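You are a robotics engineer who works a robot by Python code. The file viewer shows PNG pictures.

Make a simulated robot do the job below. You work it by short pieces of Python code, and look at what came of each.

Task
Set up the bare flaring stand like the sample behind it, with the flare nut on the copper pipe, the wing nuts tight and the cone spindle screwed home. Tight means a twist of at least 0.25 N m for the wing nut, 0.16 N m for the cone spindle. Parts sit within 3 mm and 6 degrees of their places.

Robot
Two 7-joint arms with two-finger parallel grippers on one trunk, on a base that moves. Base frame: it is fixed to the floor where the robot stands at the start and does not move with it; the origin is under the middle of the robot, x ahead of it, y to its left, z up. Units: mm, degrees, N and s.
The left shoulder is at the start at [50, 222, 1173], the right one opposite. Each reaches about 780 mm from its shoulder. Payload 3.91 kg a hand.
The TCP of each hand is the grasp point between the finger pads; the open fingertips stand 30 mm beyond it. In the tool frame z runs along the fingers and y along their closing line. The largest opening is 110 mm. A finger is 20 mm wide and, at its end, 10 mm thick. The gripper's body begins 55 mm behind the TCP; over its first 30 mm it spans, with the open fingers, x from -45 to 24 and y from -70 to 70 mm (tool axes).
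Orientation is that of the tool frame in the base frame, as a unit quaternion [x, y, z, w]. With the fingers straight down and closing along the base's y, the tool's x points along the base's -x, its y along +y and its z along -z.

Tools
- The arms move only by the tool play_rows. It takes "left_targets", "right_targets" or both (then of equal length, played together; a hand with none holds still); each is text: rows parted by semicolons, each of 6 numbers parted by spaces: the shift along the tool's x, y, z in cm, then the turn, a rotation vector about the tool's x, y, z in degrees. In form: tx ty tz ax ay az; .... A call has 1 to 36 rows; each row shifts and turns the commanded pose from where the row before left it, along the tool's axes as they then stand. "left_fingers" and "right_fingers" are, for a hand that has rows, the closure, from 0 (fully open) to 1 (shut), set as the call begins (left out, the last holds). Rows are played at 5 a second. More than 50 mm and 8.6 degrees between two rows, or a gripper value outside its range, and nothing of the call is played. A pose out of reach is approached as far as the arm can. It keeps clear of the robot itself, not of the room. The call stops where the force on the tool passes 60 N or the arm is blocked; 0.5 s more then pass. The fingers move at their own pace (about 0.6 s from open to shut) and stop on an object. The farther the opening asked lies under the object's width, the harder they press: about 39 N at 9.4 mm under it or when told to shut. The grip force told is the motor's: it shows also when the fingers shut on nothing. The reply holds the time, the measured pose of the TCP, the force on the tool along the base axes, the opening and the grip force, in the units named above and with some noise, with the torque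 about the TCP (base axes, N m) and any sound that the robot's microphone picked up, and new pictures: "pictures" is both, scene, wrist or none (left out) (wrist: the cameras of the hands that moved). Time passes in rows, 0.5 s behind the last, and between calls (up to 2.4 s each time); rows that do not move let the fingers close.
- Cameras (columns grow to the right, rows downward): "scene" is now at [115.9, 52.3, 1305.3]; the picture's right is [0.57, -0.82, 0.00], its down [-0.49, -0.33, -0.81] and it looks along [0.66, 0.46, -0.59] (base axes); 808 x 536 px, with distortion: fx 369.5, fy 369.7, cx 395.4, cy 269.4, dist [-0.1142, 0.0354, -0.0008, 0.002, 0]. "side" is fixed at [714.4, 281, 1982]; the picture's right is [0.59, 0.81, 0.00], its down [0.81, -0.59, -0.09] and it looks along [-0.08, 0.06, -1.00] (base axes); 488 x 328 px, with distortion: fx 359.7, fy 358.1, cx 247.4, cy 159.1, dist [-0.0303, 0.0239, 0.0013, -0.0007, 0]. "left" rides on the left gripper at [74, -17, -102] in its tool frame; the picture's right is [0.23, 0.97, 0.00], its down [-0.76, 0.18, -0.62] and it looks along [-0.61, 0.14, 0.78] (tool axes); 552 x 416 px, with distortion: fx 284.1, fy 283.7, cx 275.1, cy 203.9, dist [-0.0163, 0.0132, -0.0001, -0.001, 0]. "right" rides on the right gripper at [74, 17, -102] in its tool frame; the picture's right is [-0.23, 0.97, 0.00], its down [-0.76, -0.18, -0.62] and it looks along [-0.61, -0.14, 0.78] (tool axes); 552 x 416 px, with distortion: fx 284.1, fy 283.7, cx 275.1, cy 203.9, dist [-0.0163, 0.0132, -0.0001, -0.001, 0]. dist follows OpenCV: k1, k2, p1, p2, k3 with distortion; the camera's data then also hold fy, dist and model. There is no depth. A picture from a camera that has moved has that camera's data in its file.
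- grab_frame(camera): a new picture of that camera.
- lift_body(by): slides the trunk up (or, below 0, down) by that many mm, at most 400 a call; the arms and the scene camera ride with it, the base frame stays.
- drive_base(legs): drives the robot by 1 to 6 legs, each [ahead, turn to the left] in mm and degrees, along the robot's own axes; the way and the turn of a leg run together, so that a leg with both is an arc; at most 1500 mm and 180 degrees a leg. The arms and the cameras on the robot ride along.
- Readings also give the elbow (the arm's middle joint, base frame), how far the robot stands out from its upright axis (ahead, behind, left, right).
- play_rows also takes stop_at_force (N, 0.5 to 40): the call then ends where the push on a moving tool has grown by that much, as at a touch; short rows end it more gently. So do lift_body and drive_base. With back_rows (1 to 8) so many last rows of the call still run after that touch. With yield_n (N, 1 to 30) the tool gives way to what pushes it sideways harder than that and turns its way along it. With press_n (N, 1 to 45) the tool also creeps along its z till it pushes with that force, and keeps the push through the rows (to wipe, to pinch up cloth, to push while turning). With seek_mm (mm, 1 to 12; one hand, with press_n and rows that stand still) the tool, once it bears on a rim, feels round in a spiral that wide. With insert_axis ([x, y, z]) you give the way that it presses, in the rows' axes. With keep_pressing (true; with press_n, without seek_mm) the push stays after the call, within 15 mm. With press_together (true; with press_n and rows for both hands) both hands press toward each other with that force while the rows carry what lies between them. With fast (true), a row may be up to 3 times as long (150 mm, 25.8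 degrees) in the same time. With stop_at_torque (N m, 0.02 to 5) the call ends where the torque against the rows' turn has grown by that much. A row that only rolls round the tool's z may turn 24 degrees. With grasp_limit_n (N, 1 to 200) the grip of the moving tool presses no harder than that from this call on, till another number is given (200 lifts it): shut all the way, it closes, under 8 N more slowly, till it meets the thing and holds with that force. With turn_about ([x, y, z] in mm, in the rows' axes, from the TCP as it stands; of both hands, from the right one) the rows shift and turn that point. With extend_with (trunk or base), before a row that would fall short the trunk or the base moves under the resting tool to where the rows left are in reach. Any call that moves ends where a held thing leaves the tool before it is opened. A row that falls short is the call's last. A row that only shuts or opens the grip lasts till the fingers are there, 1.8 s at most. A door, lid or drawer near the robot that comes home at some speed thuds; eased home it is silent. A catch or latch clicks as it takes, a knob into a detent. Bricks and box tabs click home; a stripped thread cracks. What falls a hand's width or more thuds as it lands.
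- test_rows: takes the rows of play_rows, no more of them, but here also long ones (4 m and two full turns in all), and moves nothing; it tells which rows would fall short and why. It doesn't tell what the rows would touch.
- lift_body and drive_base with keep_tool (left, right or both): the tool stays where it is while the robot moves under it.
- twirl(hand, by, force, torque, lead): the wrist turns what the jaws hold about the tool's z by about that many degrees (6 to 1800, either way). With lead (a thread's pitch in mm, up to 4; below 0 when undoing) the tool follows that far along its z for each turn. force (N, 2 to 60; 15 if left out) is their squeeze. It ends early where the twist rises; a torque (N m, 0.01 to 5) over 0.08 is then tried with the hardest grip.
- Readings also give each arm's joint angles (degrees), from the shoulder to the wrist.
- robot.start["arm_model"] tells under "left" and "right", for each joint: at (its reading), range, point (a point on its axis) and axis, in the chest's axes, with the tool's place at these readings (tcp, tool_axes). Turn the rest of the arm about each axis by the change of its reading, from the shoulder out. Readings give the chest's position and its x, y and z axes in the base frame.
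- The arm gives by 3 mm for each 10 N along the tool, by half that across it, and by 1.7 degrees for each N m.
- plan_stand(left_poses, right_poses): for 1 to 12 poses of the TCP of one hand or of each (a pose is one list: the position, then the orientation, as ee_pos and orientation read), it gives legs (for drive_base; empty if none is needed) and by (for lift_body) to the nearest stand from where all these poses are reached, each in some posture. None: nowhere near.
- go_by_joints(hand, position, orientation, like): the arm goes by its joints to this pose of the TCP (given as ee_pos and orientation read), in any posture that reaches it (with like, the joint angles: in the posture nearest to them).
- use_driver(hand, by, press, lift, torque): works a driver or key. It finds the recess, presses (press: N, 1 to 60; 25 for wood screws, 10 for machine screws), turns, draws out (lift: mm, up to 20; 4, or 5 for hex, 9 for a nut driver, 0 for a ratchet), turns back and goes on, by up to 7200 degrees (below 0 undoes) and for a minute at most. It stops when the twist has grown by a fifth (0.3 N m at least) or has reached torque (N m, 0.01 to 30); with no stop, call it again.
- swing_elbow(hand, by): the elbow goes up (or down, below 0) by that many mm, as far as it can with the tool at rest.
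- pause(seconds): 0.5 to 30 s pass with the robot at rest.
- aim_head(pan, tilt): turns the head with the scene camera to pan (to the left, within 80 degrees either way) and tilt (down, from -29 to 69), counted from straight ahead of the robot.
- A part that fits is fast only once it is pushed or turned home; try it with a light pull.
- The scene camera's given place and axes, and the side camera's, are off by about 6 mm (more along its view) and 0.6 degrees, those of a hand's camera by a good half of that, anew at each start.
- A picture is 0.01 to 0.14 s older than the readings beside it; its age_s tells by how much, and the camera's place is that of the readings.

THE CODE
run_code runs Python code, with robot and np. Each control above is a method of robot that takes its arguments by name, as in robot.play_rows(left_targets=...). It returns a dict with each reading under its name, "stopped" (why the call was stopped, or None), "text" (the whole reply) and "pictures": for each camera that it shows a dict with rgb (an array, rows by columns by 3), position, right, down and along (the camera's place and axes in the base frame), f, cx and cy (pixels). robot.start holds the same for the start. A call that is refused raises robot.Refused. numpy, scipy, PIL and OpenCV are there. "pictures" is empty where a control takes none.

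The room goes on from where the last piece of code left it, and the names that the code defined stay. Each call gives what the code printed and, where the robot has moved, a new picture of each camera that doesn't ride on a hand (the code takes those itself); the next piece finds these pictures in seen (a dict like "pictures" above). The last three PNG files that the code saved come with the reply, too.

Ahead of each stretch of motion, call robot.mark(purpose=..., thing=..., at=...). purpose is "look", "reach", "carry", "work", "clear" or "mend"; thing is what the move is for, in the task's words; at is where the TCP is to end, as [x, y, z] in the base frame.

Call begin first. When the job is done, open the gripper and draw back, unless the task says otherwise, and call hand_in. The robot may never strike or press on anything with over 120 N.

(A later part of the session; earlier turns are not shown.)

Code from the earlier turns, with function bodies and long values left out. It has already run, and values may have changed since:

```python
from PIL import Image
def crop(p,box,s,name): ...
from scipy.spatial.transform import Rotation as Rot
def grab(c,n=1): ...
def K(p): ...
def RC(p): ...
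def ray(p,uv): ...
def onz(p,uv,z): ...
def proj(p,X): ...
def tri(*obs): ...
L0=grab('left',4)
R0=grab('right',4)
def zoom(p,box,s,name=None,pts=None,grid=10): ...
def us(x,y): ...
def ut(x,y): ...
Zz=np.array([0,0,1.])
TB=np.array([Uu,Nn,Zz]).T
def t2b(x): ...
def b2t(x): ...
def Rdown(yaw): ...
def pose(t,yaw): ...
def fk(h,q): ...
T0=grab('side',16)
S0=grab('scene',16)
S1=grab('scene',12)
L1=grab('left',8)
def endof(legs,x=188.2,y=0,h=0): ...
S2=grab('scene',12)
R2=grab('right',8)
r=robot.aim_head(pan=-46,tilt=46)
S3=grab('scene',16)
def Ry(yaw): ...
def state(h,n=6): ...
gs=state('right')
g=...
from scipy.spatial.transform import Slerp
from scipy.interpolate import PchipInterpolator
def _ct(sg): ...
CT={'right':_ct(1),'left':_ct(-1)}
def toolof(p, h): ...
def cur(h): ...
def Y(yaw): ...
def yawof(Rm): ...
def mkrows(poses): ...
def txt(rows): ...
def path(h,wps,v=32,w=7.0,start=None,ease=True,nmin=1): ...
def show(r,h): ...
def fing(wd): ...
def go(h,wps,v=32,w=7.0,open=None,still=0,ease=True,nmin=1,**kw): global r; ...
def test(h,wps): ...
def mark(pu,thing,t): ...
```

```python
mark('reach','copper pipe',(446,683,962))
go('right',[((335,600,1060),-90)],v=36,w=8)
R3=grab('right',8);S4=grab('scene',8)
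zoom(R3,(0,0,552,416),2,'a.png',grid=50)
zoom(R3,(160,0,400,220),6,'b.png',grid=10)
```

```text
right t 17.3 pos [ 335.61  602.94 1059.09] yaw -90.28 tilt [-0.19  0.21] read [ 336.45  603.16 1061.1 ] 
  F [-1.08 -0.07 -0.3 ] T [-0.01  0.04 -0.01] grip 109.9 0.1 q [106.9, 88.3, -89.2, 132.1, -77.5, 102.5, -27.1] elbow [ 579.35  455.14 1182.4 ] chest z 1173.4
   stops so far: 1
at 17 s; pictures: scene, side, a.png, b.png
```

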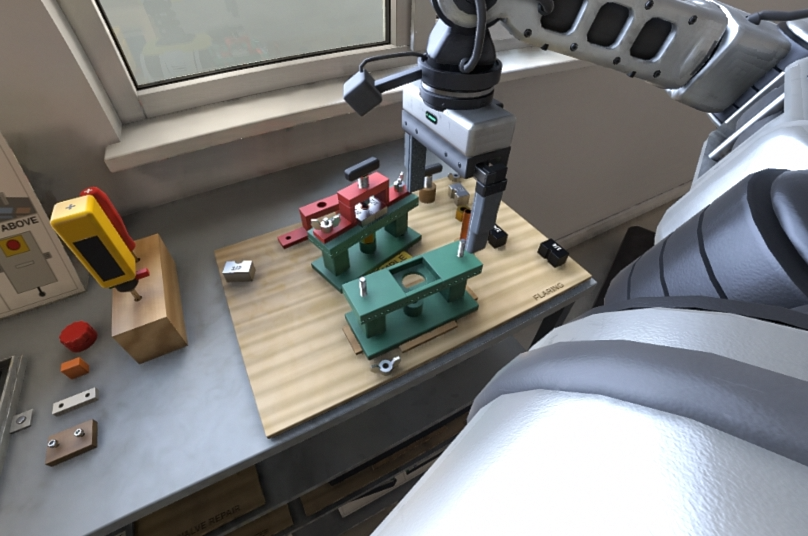

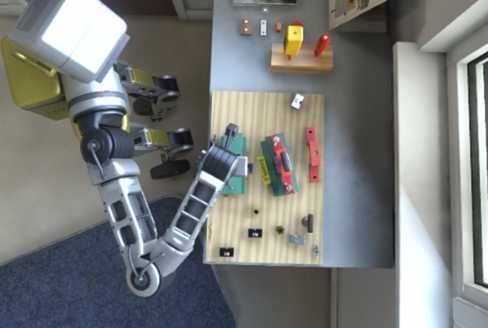

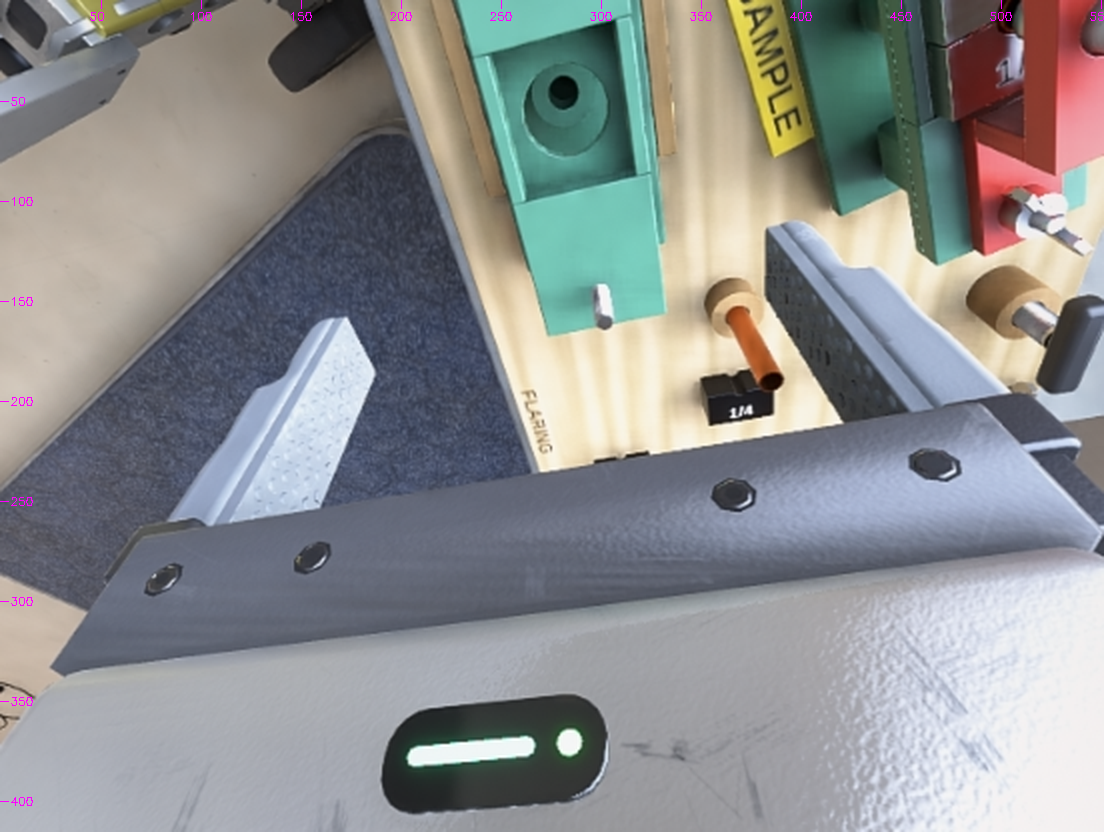

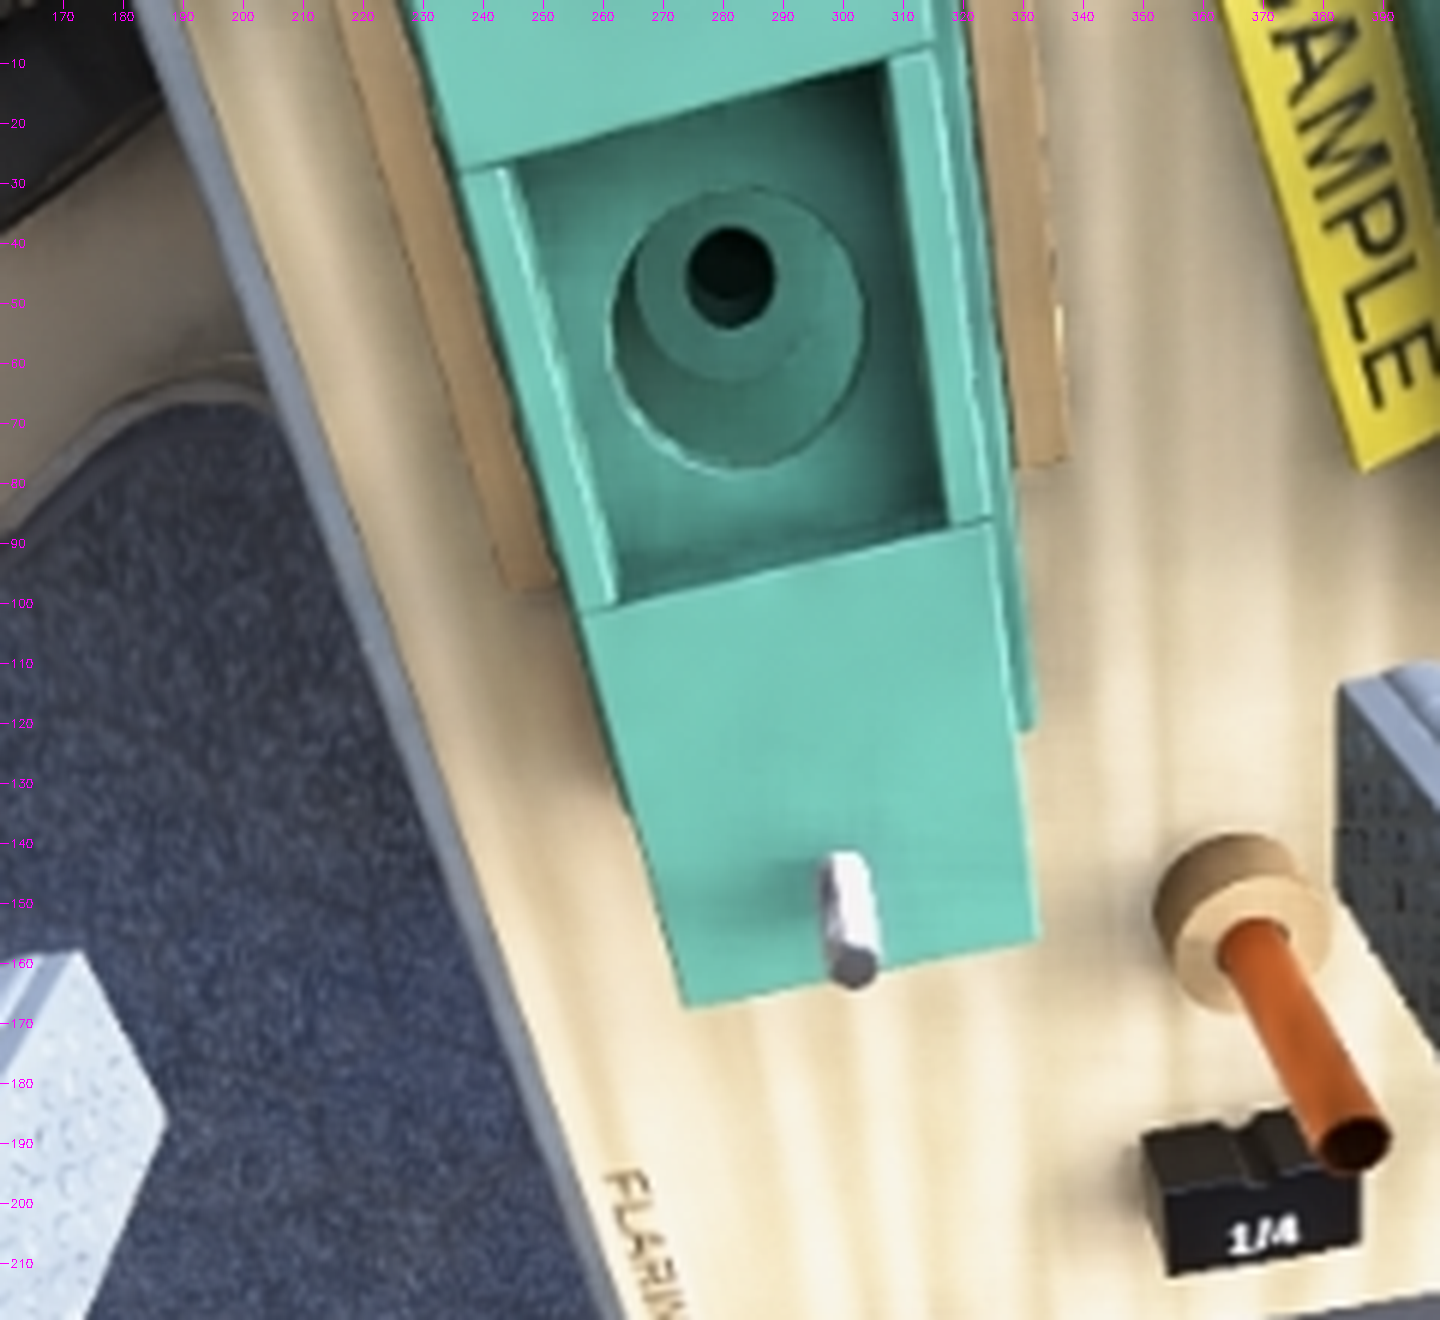

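```python
from scipy.optimize import least_squares
OBS=[]   # (cam, picture, name, uv, sigma)
def add(cam,p,box,s,d,sig=.5):
    for k,(x,y) in d.items(): OBS.append((cam,p,k,np.array([box[0]+x/s-.5,box[1]+y/s-.5]),sig))
add('right',R3,(160,0),6,dict(TNR=(686,1009),TFR=(1040,939),PNL=(497,164),PFL=(888,56),PNR=(606,607),PFR=(949,526),SK=(731,277),SR=(855,967),pipe=(1355,1143)))
add('left',L1,(130,0),5,dict(TNL=(541,285),TFL=(718,513),TFR=(183,951),PNL=(331,521),PFL=(484,677),PFR=(334,803),PNR=(176,664),SL=(553,507),SR=(98,907),pipe=(208,1146),wn1=(421,131),yC=(1044,1117),BNL=(537,179),BFL=(750,447),sFL=(1029,759),sNR=(499,1028)))
add('scene',S3,(280,200),5,dict(TNL=(405,582),TFL=(311,424),TNR=(1015,320),PFL=(547,348),PFR=(716,286),PNR=(803,391),PNL=(626,463),SL=(413,393),SR=(911,201),pipe=(942,55),wn1=(529,826),BNL=(445,780),BFL=(326,577),BNR=(993,521),sFL=(157,316),sNR=(708,176),y1=(41,187)))
add('scene',S3,(260,90),5,dict(yC=(308,570),wn2=(978,425)))
add('scene',S0,(370,220),8,dict(TNL=(235,388),TFL=(158,244),TNR=(988,239),PFL=(434,210),PFR=(641,171),PNR=(722,273),PNL=(507,313),SL=(273,185),SR=(877,80),SK=(560,425),wn1=(342,737),BNL=(252,687),BFL=(146,483),BNR=(963,530)))
add('scene',S0,(335,165),7,dict(pipe=(1086,378),y1=(134,464),wn2=(1087,281)))
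add('scene',S1,(0,100),3.5,dict(TNL=(405,686),TFL=(333,603),TNR=(820,386),TFR=(744,334),PFL=(497,503),PFR=(616,425),PNR=(676,477),PNL=(556,562),SL=(361,560),SR=(719,330),SK=(646,577),pipe=(777,230),wn1=(593,820),y1=(200,512),BNL=(535,812),BNR=(893,521),wn2=(803,120),nut=(825,227)),.7)
add('right',R2,(0,0),2,dict(TNL=(144,162),TFL=(171,259),PFL=(63,243),SL=(98,229),wn1=(164,71),y1=(165,437)),1.)
add('side',T0,(190,80),6,dict(SL=(258,346),SR=(249,643),pipe=(397,790),SK=(255,507),y1=(722,312),yC=(750,438),wn2=(759,1031),nut=(541,901),TNL=(203,316),TFL=(312,318),PFL=(299,447),PFR=(297,551),PNR=(210,549),PNL=(212,445)),.6)
FOBS=[('right',(1,-1),109.9,(173.2,157.5)),('right',(-1,-1),109.9,(187.3,185.3)),('right',(1,1),109.9,(382.5,113.7))]
def toolcam(h):
    p=dict({'right':R0,'left':L0}[h]);M,t=CT[h];p.update(position=t,right=M[:,0],down=M[:,1],along=M[:,2]);return p
for h in ['right','left']:
    print(h,proj(toolcam(h),[[10,-55,30],[-10,-55,30],[10,55,30],[-10,55,30]]))
a=np.hstack([zoom(R2,(140,140,200,210),10),zoom(R2,(365,95,425,165),10)]);b=np.hstack([zoom(L0,(125,105,185,175),10),zoom(L0,(350,150,410,220),10)])
Image.fromarray(np.vstack([a,b])).save('a.png')
zoom(S2,(540,165,808,410),5,'b.png')
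zoom(R2,(0,20,240,250),5,'c.png')
```

```text
right [[171.05 165.37]
 [186.51 194.45]
 [381.22 120.78]
 [381.26 156.45]]
left [[168.69 120.66]
 [168.68 156.38]
 [378.91 165.43]
 [363.52 194.46]]
at 17 s; pictures: a.png, b.png, c.png
```

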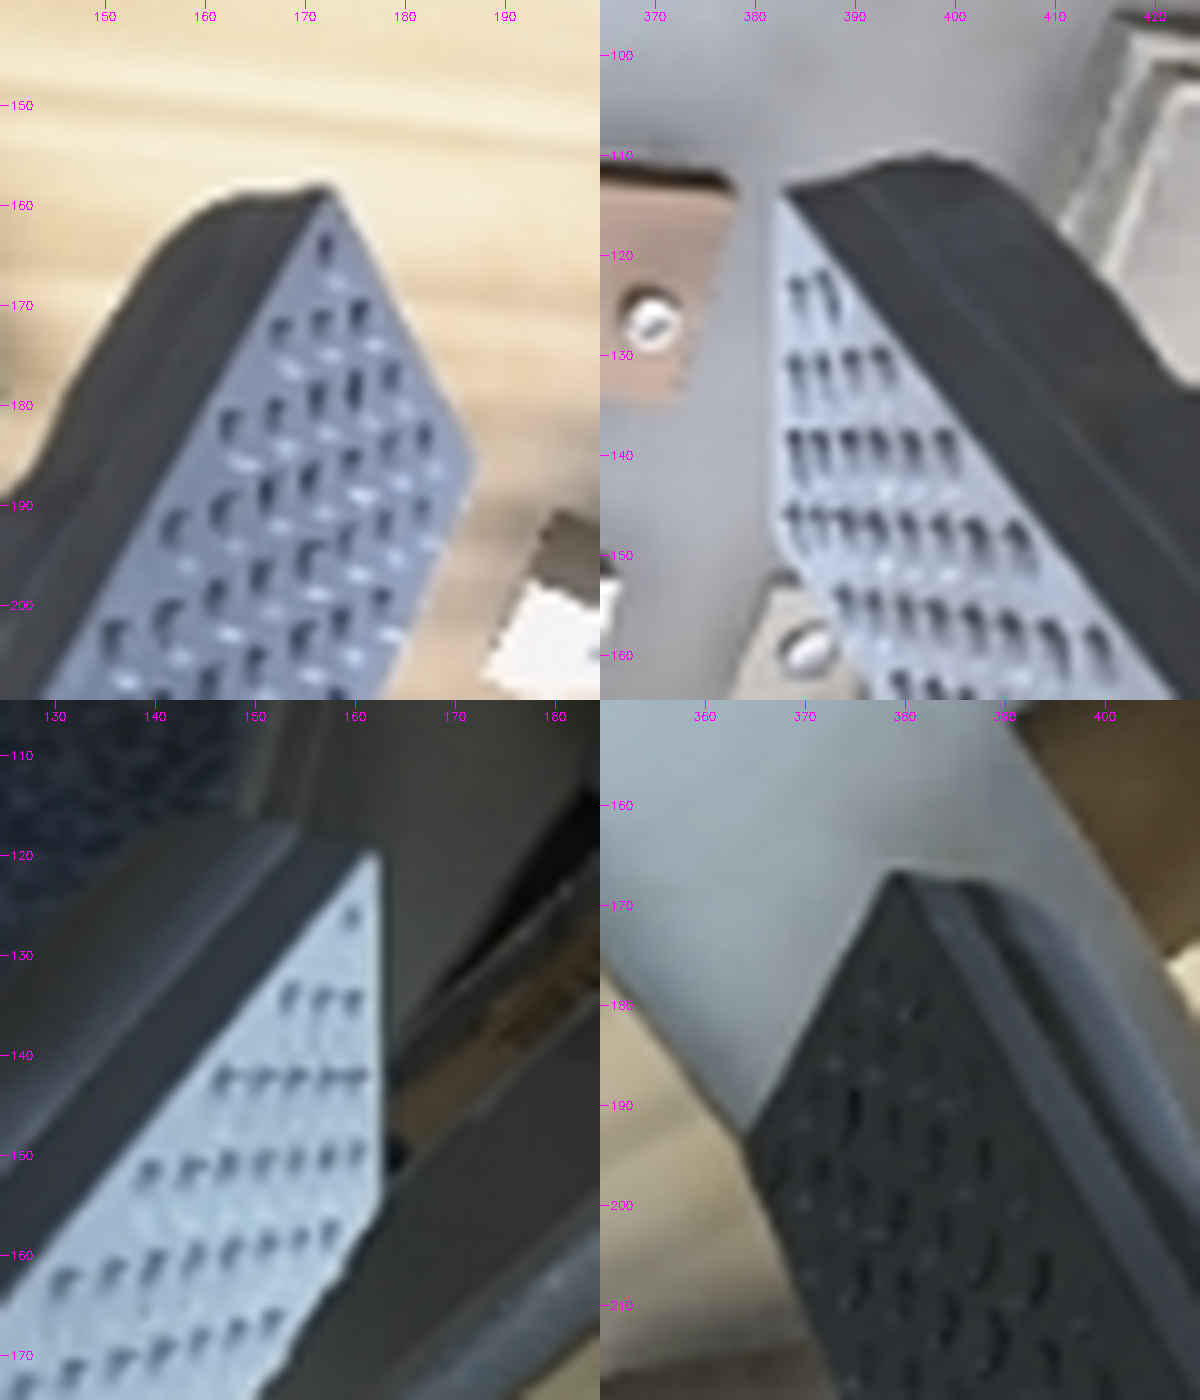

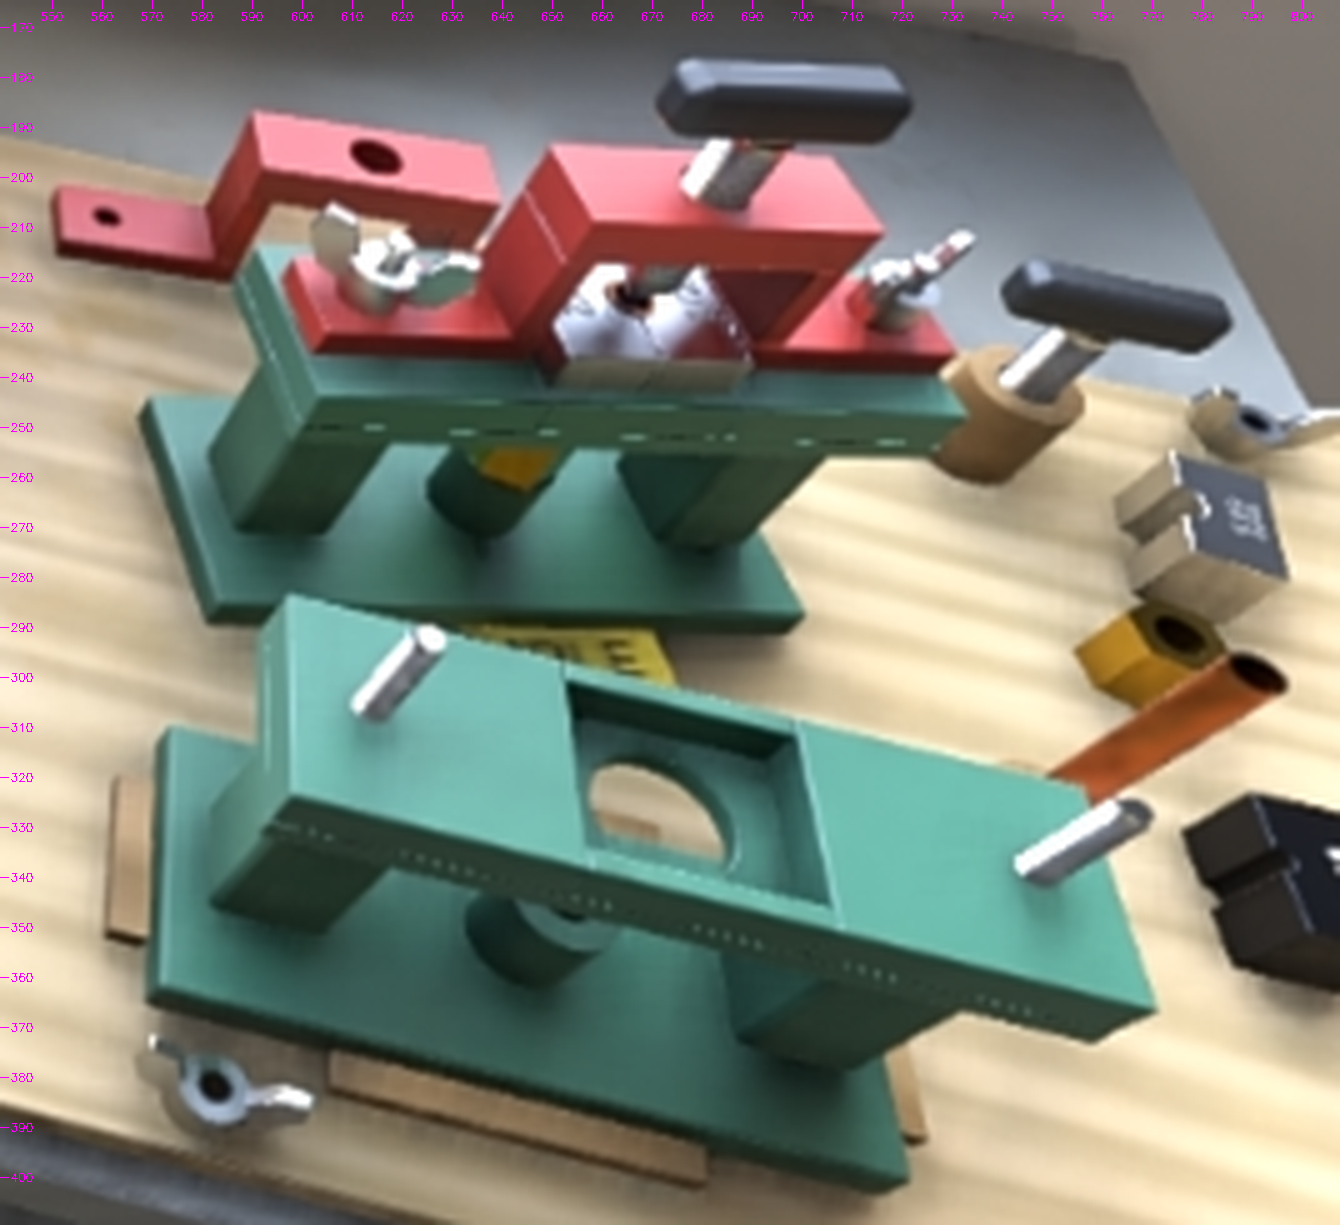

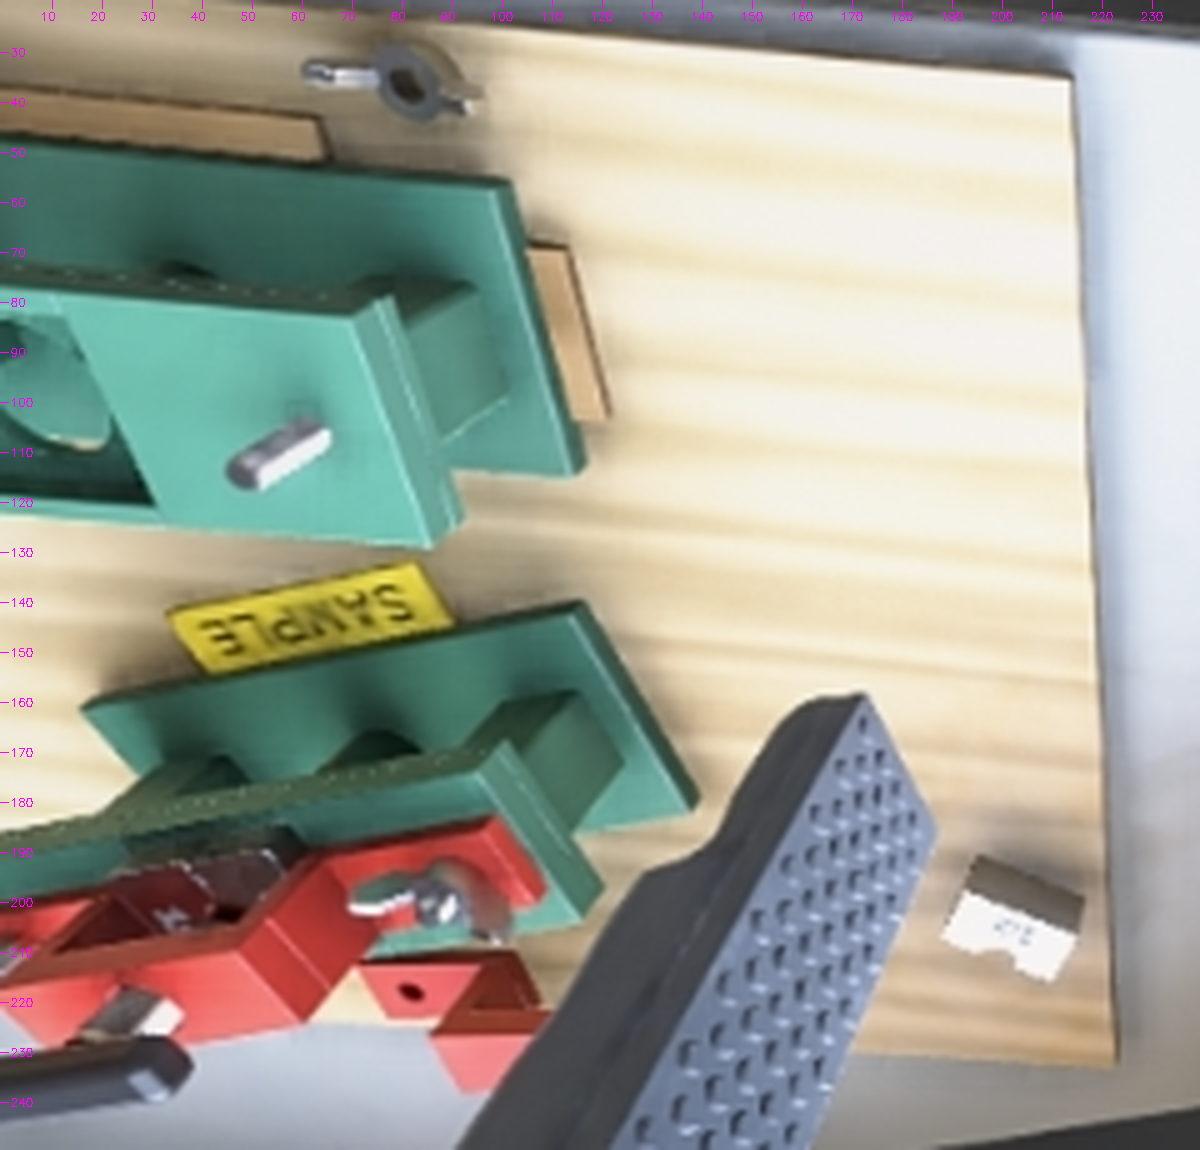

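```python
OBS[:]=[o for o in OBS if o[1] is not R2]
add('right',R2,(0,20),5,dict(TNL=(354,319),TFL=(428,548),PFL=(157,507),SL=(245,474),wn1=(405,83),y2=(412,991),BNL=(497,183),BFL=(571,476),sFL=(692,812),sNR=(80,712),boNL=(1072,77),boFL=(1116,1066)))
add('scene',S2,(540,165),5,dict(TNL=(296,795),TFL=(289,595),TNR=(1156,1009),PFL=(566,678),PFR=(798,733),PNR=(833,908),PNL=(586,847),SL=(429,638),SR=(1133,813),pipe=(1257,671),wn1=(214,1085),BNL=(150,988),BFL=(167,728),BNR=(909,1180),sFL=(150,397),sNR=(805,615),y1=(107,216),yC=(376,157),wn2=(1254,420),nut=(1177,634)))
add('scene',S0,(290,150),4,dict(boNL=(125,775),boFL=(36,338)),.7)
add('side',T0,(190,80),6,dict(boNL=(135,68),boFL=(803,86),y2=(748,583)),.6)
FOBS=[('right',(1,-1),109.9,(172.4,157.9)),('right',(-1,-1),109.9,(187.3,185.6)),('right',(1,1),109.9,(382.2,113.3)),('right',(-1,1),109.9,(382.0,148.6)),
('left',(1,-1),110,(162.1,119.6)),('left',(-1,-1),110,(163.1,154.5)),('left',(1,1),110,(378.4,166.3)),('left',(-1,1),110,(363.7,193.8))]
CAMS=['scene','side','left','right']
CAL={c:np.zeros(6) for c in CAMS}
def cal(p,c,x=None):
    x=CAL[c] if x is None else x
    M=RC(p);M2=M@Rot.from_rotvec(x[3:],degrees=True).as_matrix()
    q=dict(p);q.update(position=p['position']+M@x[:3],right=M2[:,0],down=M2[:,1],along=M2[:,2]);return q
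def tc(p,c):  # calibrated, in table frame
    q=cal(p,c)
    for k in ['position','right','down','along']: q[k]=b2t(q[k])
    return q
PT={};EXTRA=[]
def BA(verbose=True):
    names=sorted(n for n in set(o[2] for o in OBS) if sum(o[2]==n for o in OBS)>1)
    X0=[tri(*[(cal(o[1],o[0]),o[3]) for o in OBS if o[2]==n])[0] for n in names]
    groups={}
    for o in OBS:
        if o[2] in names: groups.setdefault(id(o[1]),[]).append(o)
    G=list(groups.values());nx=24+3*len(names)
    def res(x,rep=False):
        C={c:x[6*i:6*i+6] for i,c in enumerate(CAMS)};X=x[24:nx].reshape(-1,3);fw,fz=x[nx:nx+2];out=[]
        for j,g in enumerate(G):
            d=x[nx+2+6*j:nx+8+6*j]
            q=cal(g[0][1],g[0][0],C[g[0][0]]+d);e=proj(q,X[[names.index(o[2]) for o in g]])-np.array([o[3] for o in g])
            out.append((e/np.array([[o[4]] for o in g])).ravel());out.append(d/np.array([.15]*3+[.02]*3))
            if rep: print(g[0][0],'rms %.2f'%np.sqrt((e**2).mean()),[(o[2],ee.round(1).tolist()) for o,ee in zip(g,e) if np.abs(ee).max()>1])
        for h,(sx,sy),wd,uv in FOBS:
            e=proj(cal(toolcam(h),h,C[h]),[sx*fw,sy*wd/2,fz])[0]-uv;out.append(e/.4)
            if rep: print(h,sx,sy,wd,e)
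        for c in CAMS: out.append(C[c]/(np.array([5,5,9,.5,.5,.5])*(.55 if c in CT else 1)))
        out.append([(fw-10)/.3,(fz-30)/.7])
        D={n:b2t(X[i]) for i,n in enumerate(names)}
        zs=np.array([D[n][2] for n in ['TNL','TFL','TNR','TFR','PNL','PFL','PNR','PFR']]);out.append((zs-zs.mean())/.3)
        out.append([(D['SL'][2]-D['SR'][2])/.3,(D['boNL'][2]-D['boFL'][2])/.3]);out.append(((D['SL']+D['SR'])/2-D['SK'])[:2]/.2)
        for f in EXTRA: out.append(np.atleast_1d(f(D)))
        return np.concatenate(out)
    x0=np.r_[np.concatenate([CAL[c] for c in CAMS]),np.ravel(X0),10,30,np.zeros(6*len(G))]
    s=least_squares(res,x0,loss='soft_l1',f_scale=2)
    cov=np.linalg.inv(s.jac.T@s.jac);sd=np.sqrt(np.diag(cov))
    if verbose: res(s.x,True)
    for i,c in enumerate(CAMS): CAL[c]=s.x[6*i:6*i+6];print(c,CAL[c],sd[6*i:6*i+6])
    print('finger',s.x[nx:nx+2])
    for i,n in enumerate(names): PT[n]=b2t(s.x[24+3*i:27+3*i]);print(n,PT[n],sd[24+3*i:27+3*i])
BA()
```

```text
right rms 0.26 []
left rms 0.30 []
scene rms 0.36 []
scene rms 0.28 []
scene rms 0.39 []
side rms 0.30 []
right rms 0.47 [('BNL', [-0.1, 1.2])]
scene rms 0.38 [('BNL', [1.7, -0.0])]
right 1 -1 109.9 [ 0.1  -0.01]
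right -1 -1 109.9 [-0.18  0.39]
right 1 1 109.9 [0.09 0.19]
right -1 1 109.9 [ 0.07 -0.65]
left 1 -1 110 [ 0.44 -0.03]
left -1 -1 110 [-0.1  0.1]
left 1 1 110 [-0.03 -0.42]
left -1 1 110 [-0.31  0.48]
scene [ 2.3   4.28  5.17 -0.31 -0.07  0.05] [0.67 0.8  0.72 0.08 0.07 0.05]
side [ 0.8   1.28 -3.3  -0.14  0.19 -0.05] [4.21 4.18 3.9  0.22 0.23 0.18]
left [ 2.06  0.37  3.79  0.2  -0.18 -0.13] [0.33 0.51 0.59 0.1  0.1  0.08]
right [-0.51  3.1  -0.41 -0.48  0.03 -0.17] [0.29 0.53 0.6  0.11 0.09 0.07]
finger [ 9.52 29.84]
BFL [221.84 652.91 857.69] [0.87 0.55 1.59]
BNL [221.98 575.57 856.81] [0.62 0.41 1.24]
BNR [401.03 575.04 858.79] [1.85 0.54 1.99]
PFL [285.54 636.75 933.9 ] [0.4  0.3  0.92]
PFR [337.51 636.42 933.89] [0.47 0.34 0.94]
PNL [285.25 591.51 934.03] [0.36 0.3  0.91]
PNR [337.04 590.8  934.16] [0.44 0.36 0.93]
SK [311.23 614.03 882.34] [0.42 0.31 1.29]
SL [239.09 614.29 961.78] [0.45 0.33 0.95]
SR [383.27 613.79 961.67] [0.5  0.37 0.95]
TFL [221.77 641.72 934.  ] [0.48 0.37 0.94]
TFR [401.22 641.19 933.81] [0.66 0.48 0.95]
TNL [221.29 586.53 933.59] [0.43 0.37 0.94]
TNR [400.88 586.04 933.92] [0.52 0.4  0.93]
boFL [ 72.28 900.14 846.79] [1.61 1.58 1.79]
boNL [ 70.81 539.2  846.78] [0.76 0.65 1.78]
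nut [508.79 765.1  867.55] [2.09 0.79 1.81]
pipe [451.63 688.43 934.57] [1.05 0.44 1.26]
sFL [213.74 773.44 859.21] [1.54 1.06 2.22]
sNR [406.68 747.19 859.28] [2.4  0.64 2.33]
wn1 [235.28 552.21 859.67] [0.55 0.36 1.16]
wn2 [572.93 879.49 858.28] [2.51 0.92 1.89]
y1 [199.04 855.54 857.88] [1.55 1.48 1.83]
y2 [343.01 870.44 857.21] [2.35 1.09 2.52]
yC [271.   862.73 898.68] [1.81 1.24 2.01]
at 17 s; pictures: none, as the robot has not moved
```

```python
mark('reach','copper pipe',(451.6,688.4,947))
go('right',[((440,678,1015),-90),((451.6,688.4,985),-90)],v=32,open=36)
R4=grab('right',8);S5=grab('scene',8)
q=tc(R4,'right')
zoom(R4,(0,0,552,416),2,'a.png',grid=50,pts=proj(q,[PT[k] for k in ['pipe','nut','SR','TFR','TNR','sNR','wn2']]))
zoom(R4,(90,0,330,200),6,'b.png',grid=10)
zoom(R4,(330,0,552,200),6,'c.png',grid=10)
```

```text
right t 19.2 pos [451.47 687.62 987.33] yaw -89.55 tilt [0.35 0.08] read [451.1  687.98 988.7 ] 
  F [0.01 1.14 0.1 ] T [-0.04 -0.01  0.02] grip 36.3 0.1 q [95.3, 93.5, -94.4, 107.8, -90.3, 91.1, -58.6] elbow [ 582.12  434.45 1175.8 ] chest z 1173.4
   stops so far: 1
at 19 s; pictures: scene, side, a.png, b.png, c.png
```

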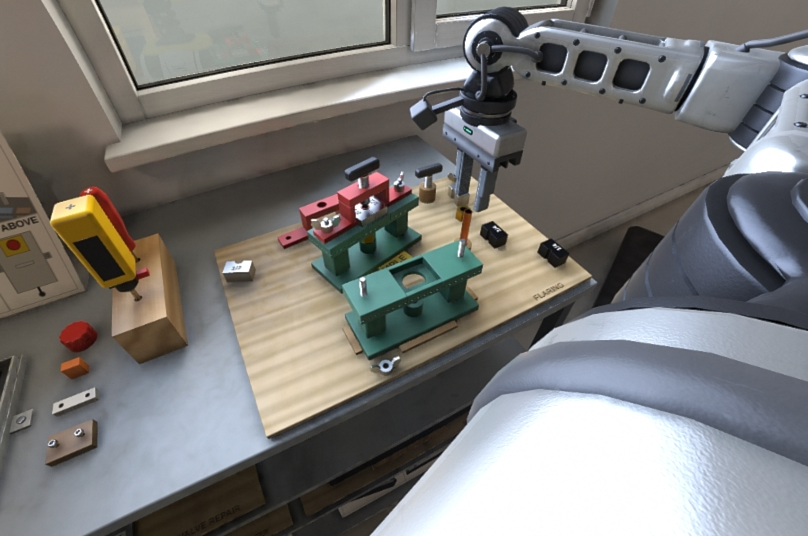

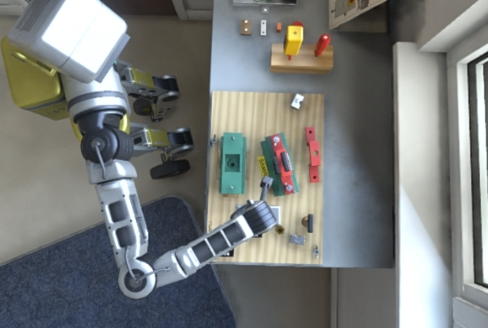

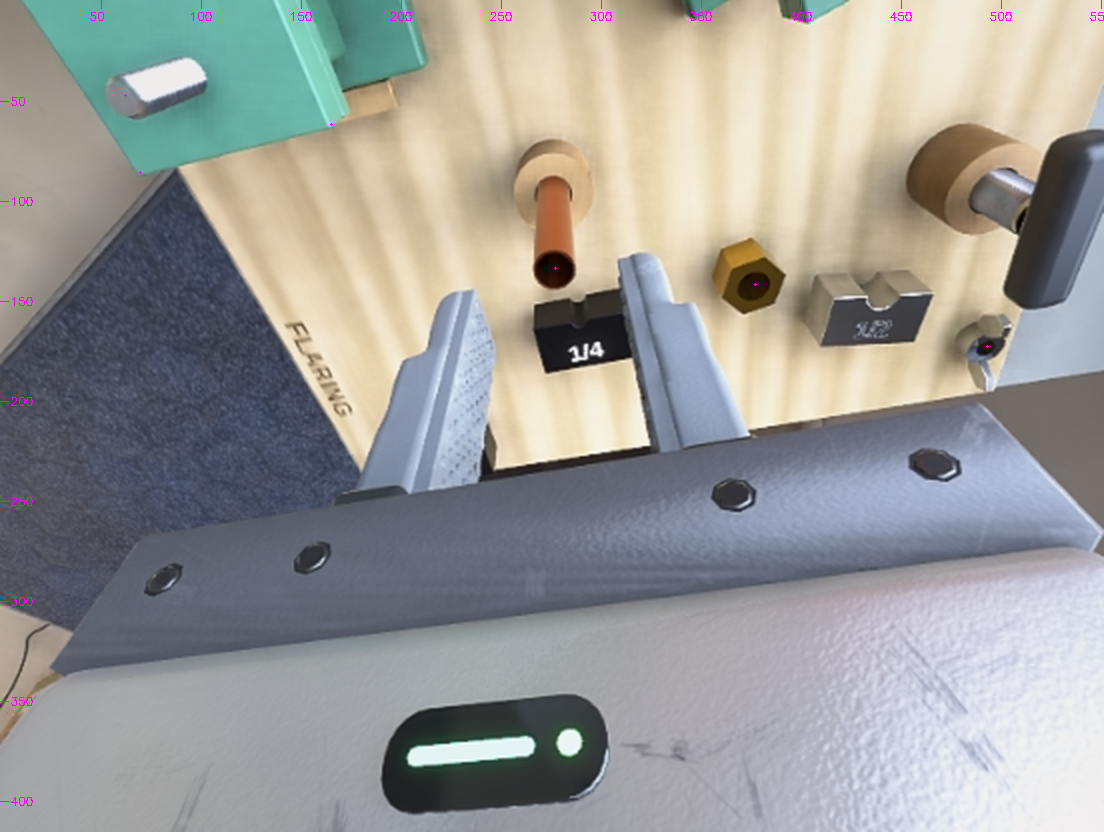

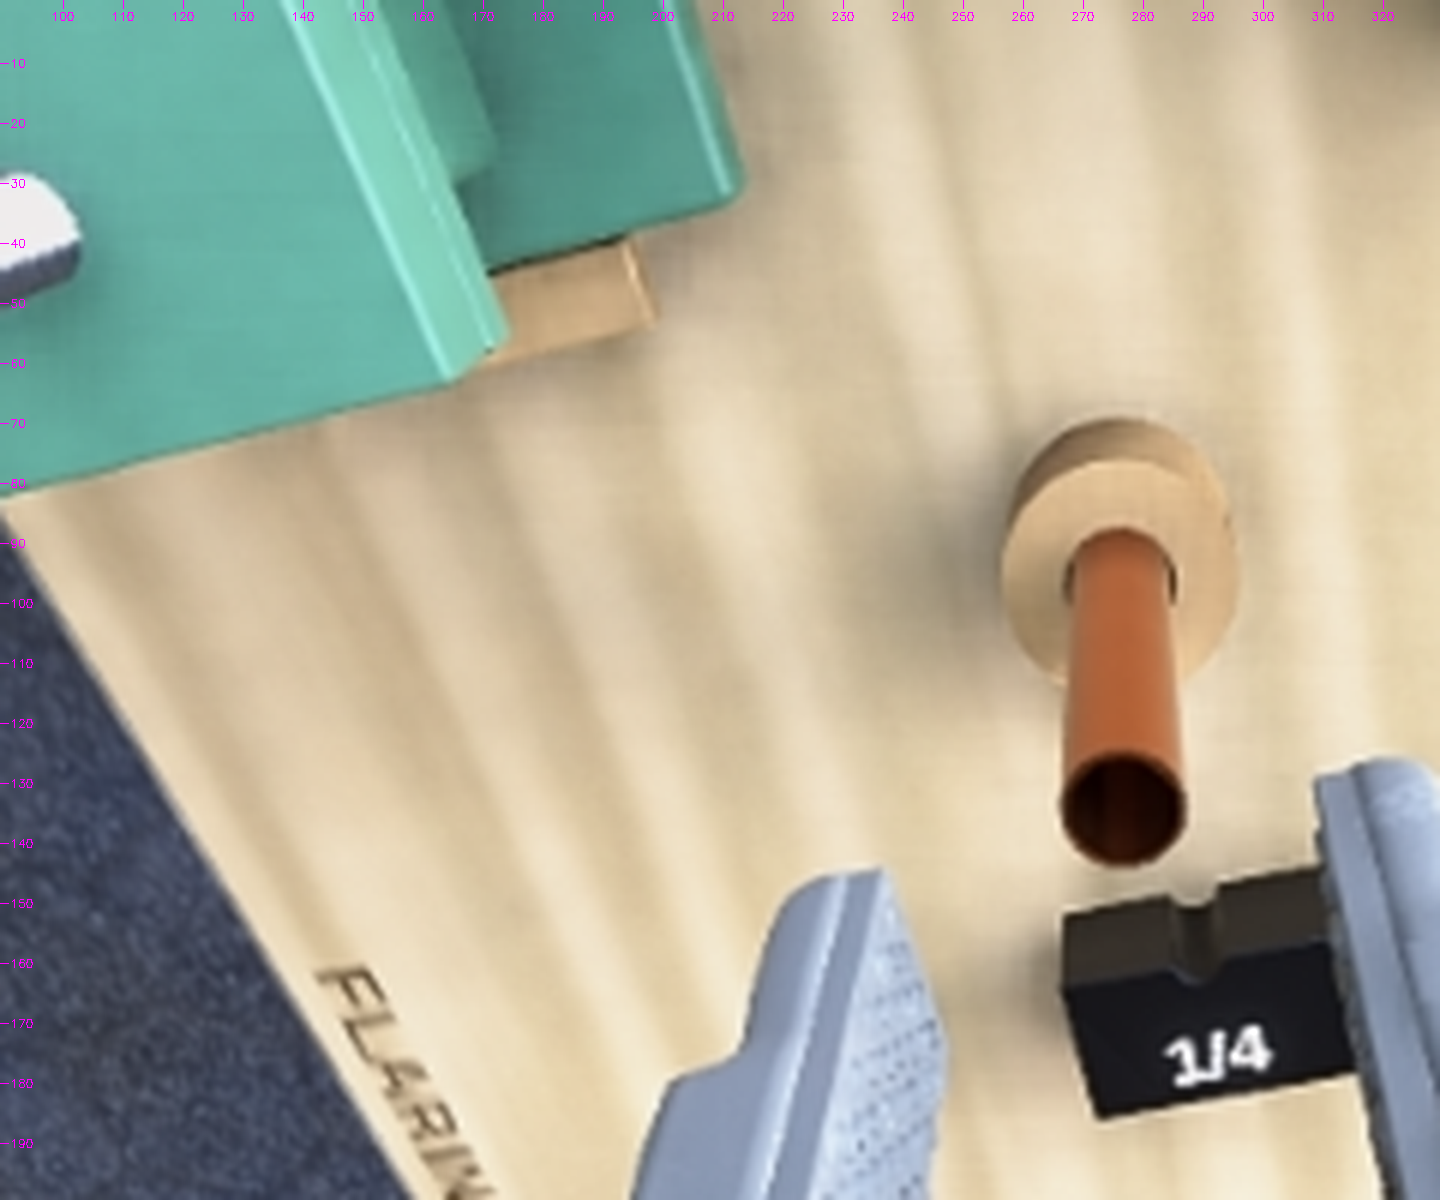

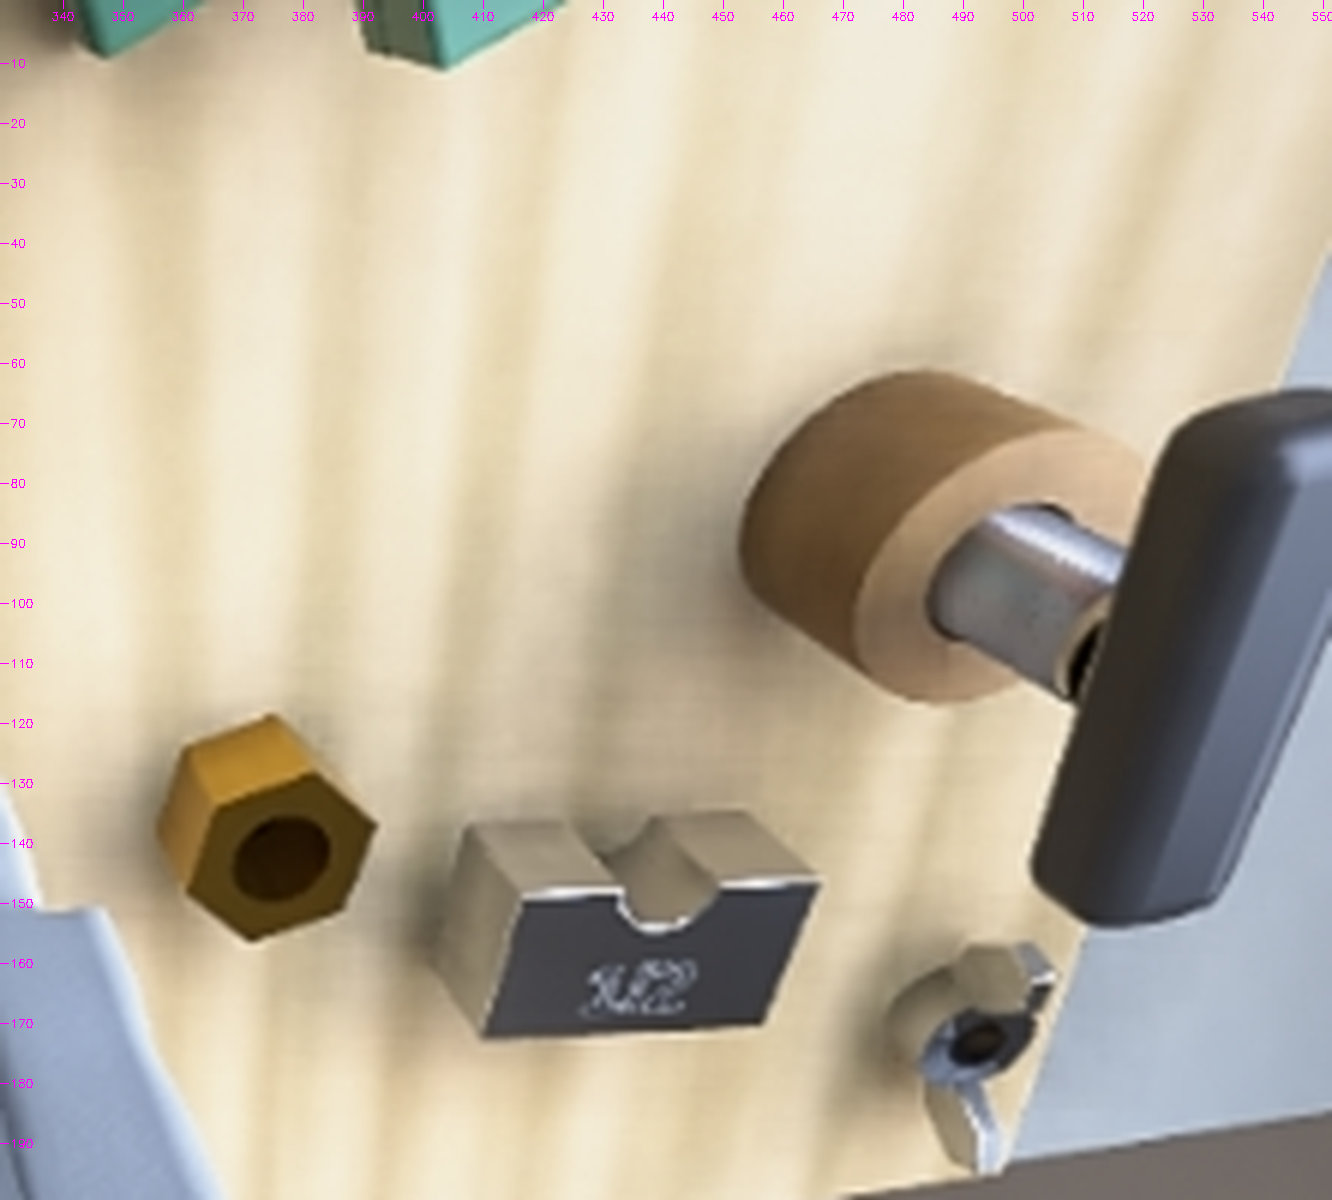

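```python
add('right',R4,(90,0),6,dict(TFR=(447,383),pipe=(1123,808)))
add('right',R4,(330,0),6,dict(nut=(282,857),wn2=(977,1043),sNR=(107,59),dR1=(522,897),dR2=(822,881),dR3=(762,1025),dR4=(482,1039)))
add('right',R4,(0,0),2,dict(TNR=(140,173),SR=(124,96)),.8)
add('scene',S2,(540,165),5,dict(dR2=(1173,452),dR3=(1268,476),dR4=(1289,581),dR1=(1187,556)),.6)
FOBS+= [('right',(1,-1),36.3,(90+884/6-.5,868/6-.5)),('right',(1,1),36.3,(90+1314/6-.5,776/6-.5))]
BA(False)
def Z(box,s,x,y): return (box[0]+x/s-.5,box[1]+y/s-.5)
q=tc(R4,'right')
hx=np.array([onz(q,Z((330,0),6,*a),PT['nut'][2]) for a in [(217,807),(314,771),(379,825),(344,908),(251,943),(186,891)]]);print(hx,hx.mean(0))
d=hx-hx.mean(0);print(np.linalg.norm(d,axis=1),np.degrees(np.arctan2(d[:,1],d[:,0])))
for z in [858,860,862,864]: print(z,onz(q,Z((90,0),6,1120,580),z),onz(tc(R3,'right'),Z((160,0),6,1252,945),z))
print('pipe dia',np.linalg.norm(onz(q,Z((90,0),6,1060,808),PT['pipe'][2])-onz(q,Z((90,0),6,1187,808),PT['pipe'][2])))
q3=tc(R3,'right');print('socket dia',np.linalg.norm(onz(q3,Z((160,0),6,686,277),PT['SK'][2])-onz(q3,Z((160,0),6,776,277),PT['SK'][2])))
print('hole dia',np.linalg.norm(onz(q3,Z((160,0),6,610,328),923)-onz(q3,Z((160,0),6,866,328),923)))
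print('nut hole',np.linalg.norm(onz(q,Z((330,0),6,233,866),PT['nut'][2])-onz(q,Z((330,0),6,331,850),PT['nut'][2])))
```

```text
scene [ 2.01  4.3   5.29 -0.33 -0.01  0.08] [0.6  0.78 0.67 0.07 0.05 0.04]
side [ 0.92  1.5  -2.85 -0.14  0.17  0.02] [4.19 4.11 3.51 0.22 0.22 0.17]
left [ 2.31  0.4   3.81  0.21 -0.27 -0.12] [0.3  0.5  0.59 0.09 0.09 0.08]
right [-0.38  3.16 -0.21 -0.45 -0.01 -0.16] [0.23 0.48 0.59 0.08 0.06 0.06]
finger [ 9.52 29.85]
BFL [222.07 652.71 857.56] [0.83 0.53 1.51]
BNL [222.15 575.36 856.75] [0.58 0.39 1.17]
BNR [401.13 574.62 858.8 ] [1.84 0.5  1.96]
PFL [285.74 636.59 933.76] [0.34 0.27 0.82]
PFR [337.71 636.22 933.75] [0.4  0.31 0.83]
PNL [285.4  591.34 933.89] [0.32 0.28 0.82]
PNR [337.22 590.58 934.02] [0.39 0.32 0.83]
SK [311.36 613.84 882.19] [0.3  0.27 1.17]
SL [239.26 614.14 961.68] [0.4  0.31 0.82]
SR [383.34 613.55 961.59] [0.26 0.29 0.79]
TFL [221.98 641.58 933.85] [0.43 0.34 0.83]
TFR [401.57 640.57 933.74] [0.29 0.32 0.82]
TNL [221.46 586.38 933.46] [0.39 0.36 0.84]
TNR [401.08 585.82 933.75] [0.31 0.32 0.8 ]
boFL [ 72.7  899.94 846.64] [1.5  1.53 1.73]
boNL [ 70.97 539.12 846.63] [0.74 0.63 1.73]
dR1 [524.86 800.18 865.17] [1.99 0.48 2.32]
dR2 [528.58 840.29 870.18] [2.59 0.52 2.61]
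dR3 [550.13 834.04 873.73] [2.87 0.49 2.69]
dR4 [546.68 794.52 869.29] [2.1  0.53 2.26]
nut [509.19 764.5  867.58] [1.04 0.43 1.44]
pipe [451.98 688.15 934.38] [0.45 0.32 0.95]
sFL [214.1  773.29 859.  ] [1.47 1.01 2.09]
sNR [408.31 747.61 857.85] [0.54 0.34 1.15]
wn1 [235.41 551.99 859.63] [0.51 0.34 1.09]
wn2 [573.18 878.34 858.49] [1.91 0.55 1.72]
y1 [199.53 855.4  857.66] [1.46 1.44 1.75]
y2 [343.35 870.13 857.09] [2.25 1.01 2.4 ]
yC [271.42 862.45 898.55] [1.71 1.18 1.91]
[[499.43 755.34 867.58]
 [496.83 768.71 867.58]
 [507.23 777.92 867.58]
 [519.84 773.36 867.58]
 [522.88 759.86 867.58]
 [511.96 750.62 867.58]] [509.69 764.3  867.58]
[13.63 13.6  13.84 13.6  13.91 13.87] [-138.87  161.07  100.26   41.77  -18.6   -80.6 ]
858 [455.21 687.35 858.  ] [457.72 690.67 858.  ]
860 [454.56 687.49 860.  ] [456.45 690.2  860.  ]
862 [453.9  687.62 862.  ] [455.18 689.73 862.  ]
864 [453.25 687.76 864.  ] [453.92 689.27 864.  ]
pipe dia 12.57020870927651
socket dia 13.193932107370905
hole dia 32.624319312883316
nut hole 13.876277857996692
at 19 s; pictures: none, as the robot has not moved
```

```python
def grip(h,wd=0,n=1,**kw):
    global r
    r=robot.play_rows(**{h+'_targets':txt([[0]*6]*n),h+'_fingers':fing(wd)},**kw);show(r,h);return r
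go('right',[((452.2,688.15,946.4),-90)],v=18)
R5=grab('right',4)
p,_=cur('right')
if np.linalg.norm(p[:2]-[452.2,688.15])<1.5:
    grip('right',0,grasp_limit_n=30)
R6=grab('right',6)
Image.fromarray(np.hstack([zoom(R5,(210,50,350,250),5),zoom(R6,(210,50,350,250),5)])).save('a.png')
```

```text
right t 20.3 pos [451.76 685.89 945.16] yaw -90.04 tilt [-0.34 -0.33] read [453.25 685.85 946.1 ] 
  F [ 0.24 -0.32 -0.1 ] T [0.04 0.   0.02] grip 36.3 0.1 q [90.5, 93.3, -97.9, 107.0, -91.7, 83.0, -58.6] elbow [ 584.52  432.63 1171.3 ] chest z 1173.4
   stops so far: 1
at 20 s; pictures: scene, side, a.png
```

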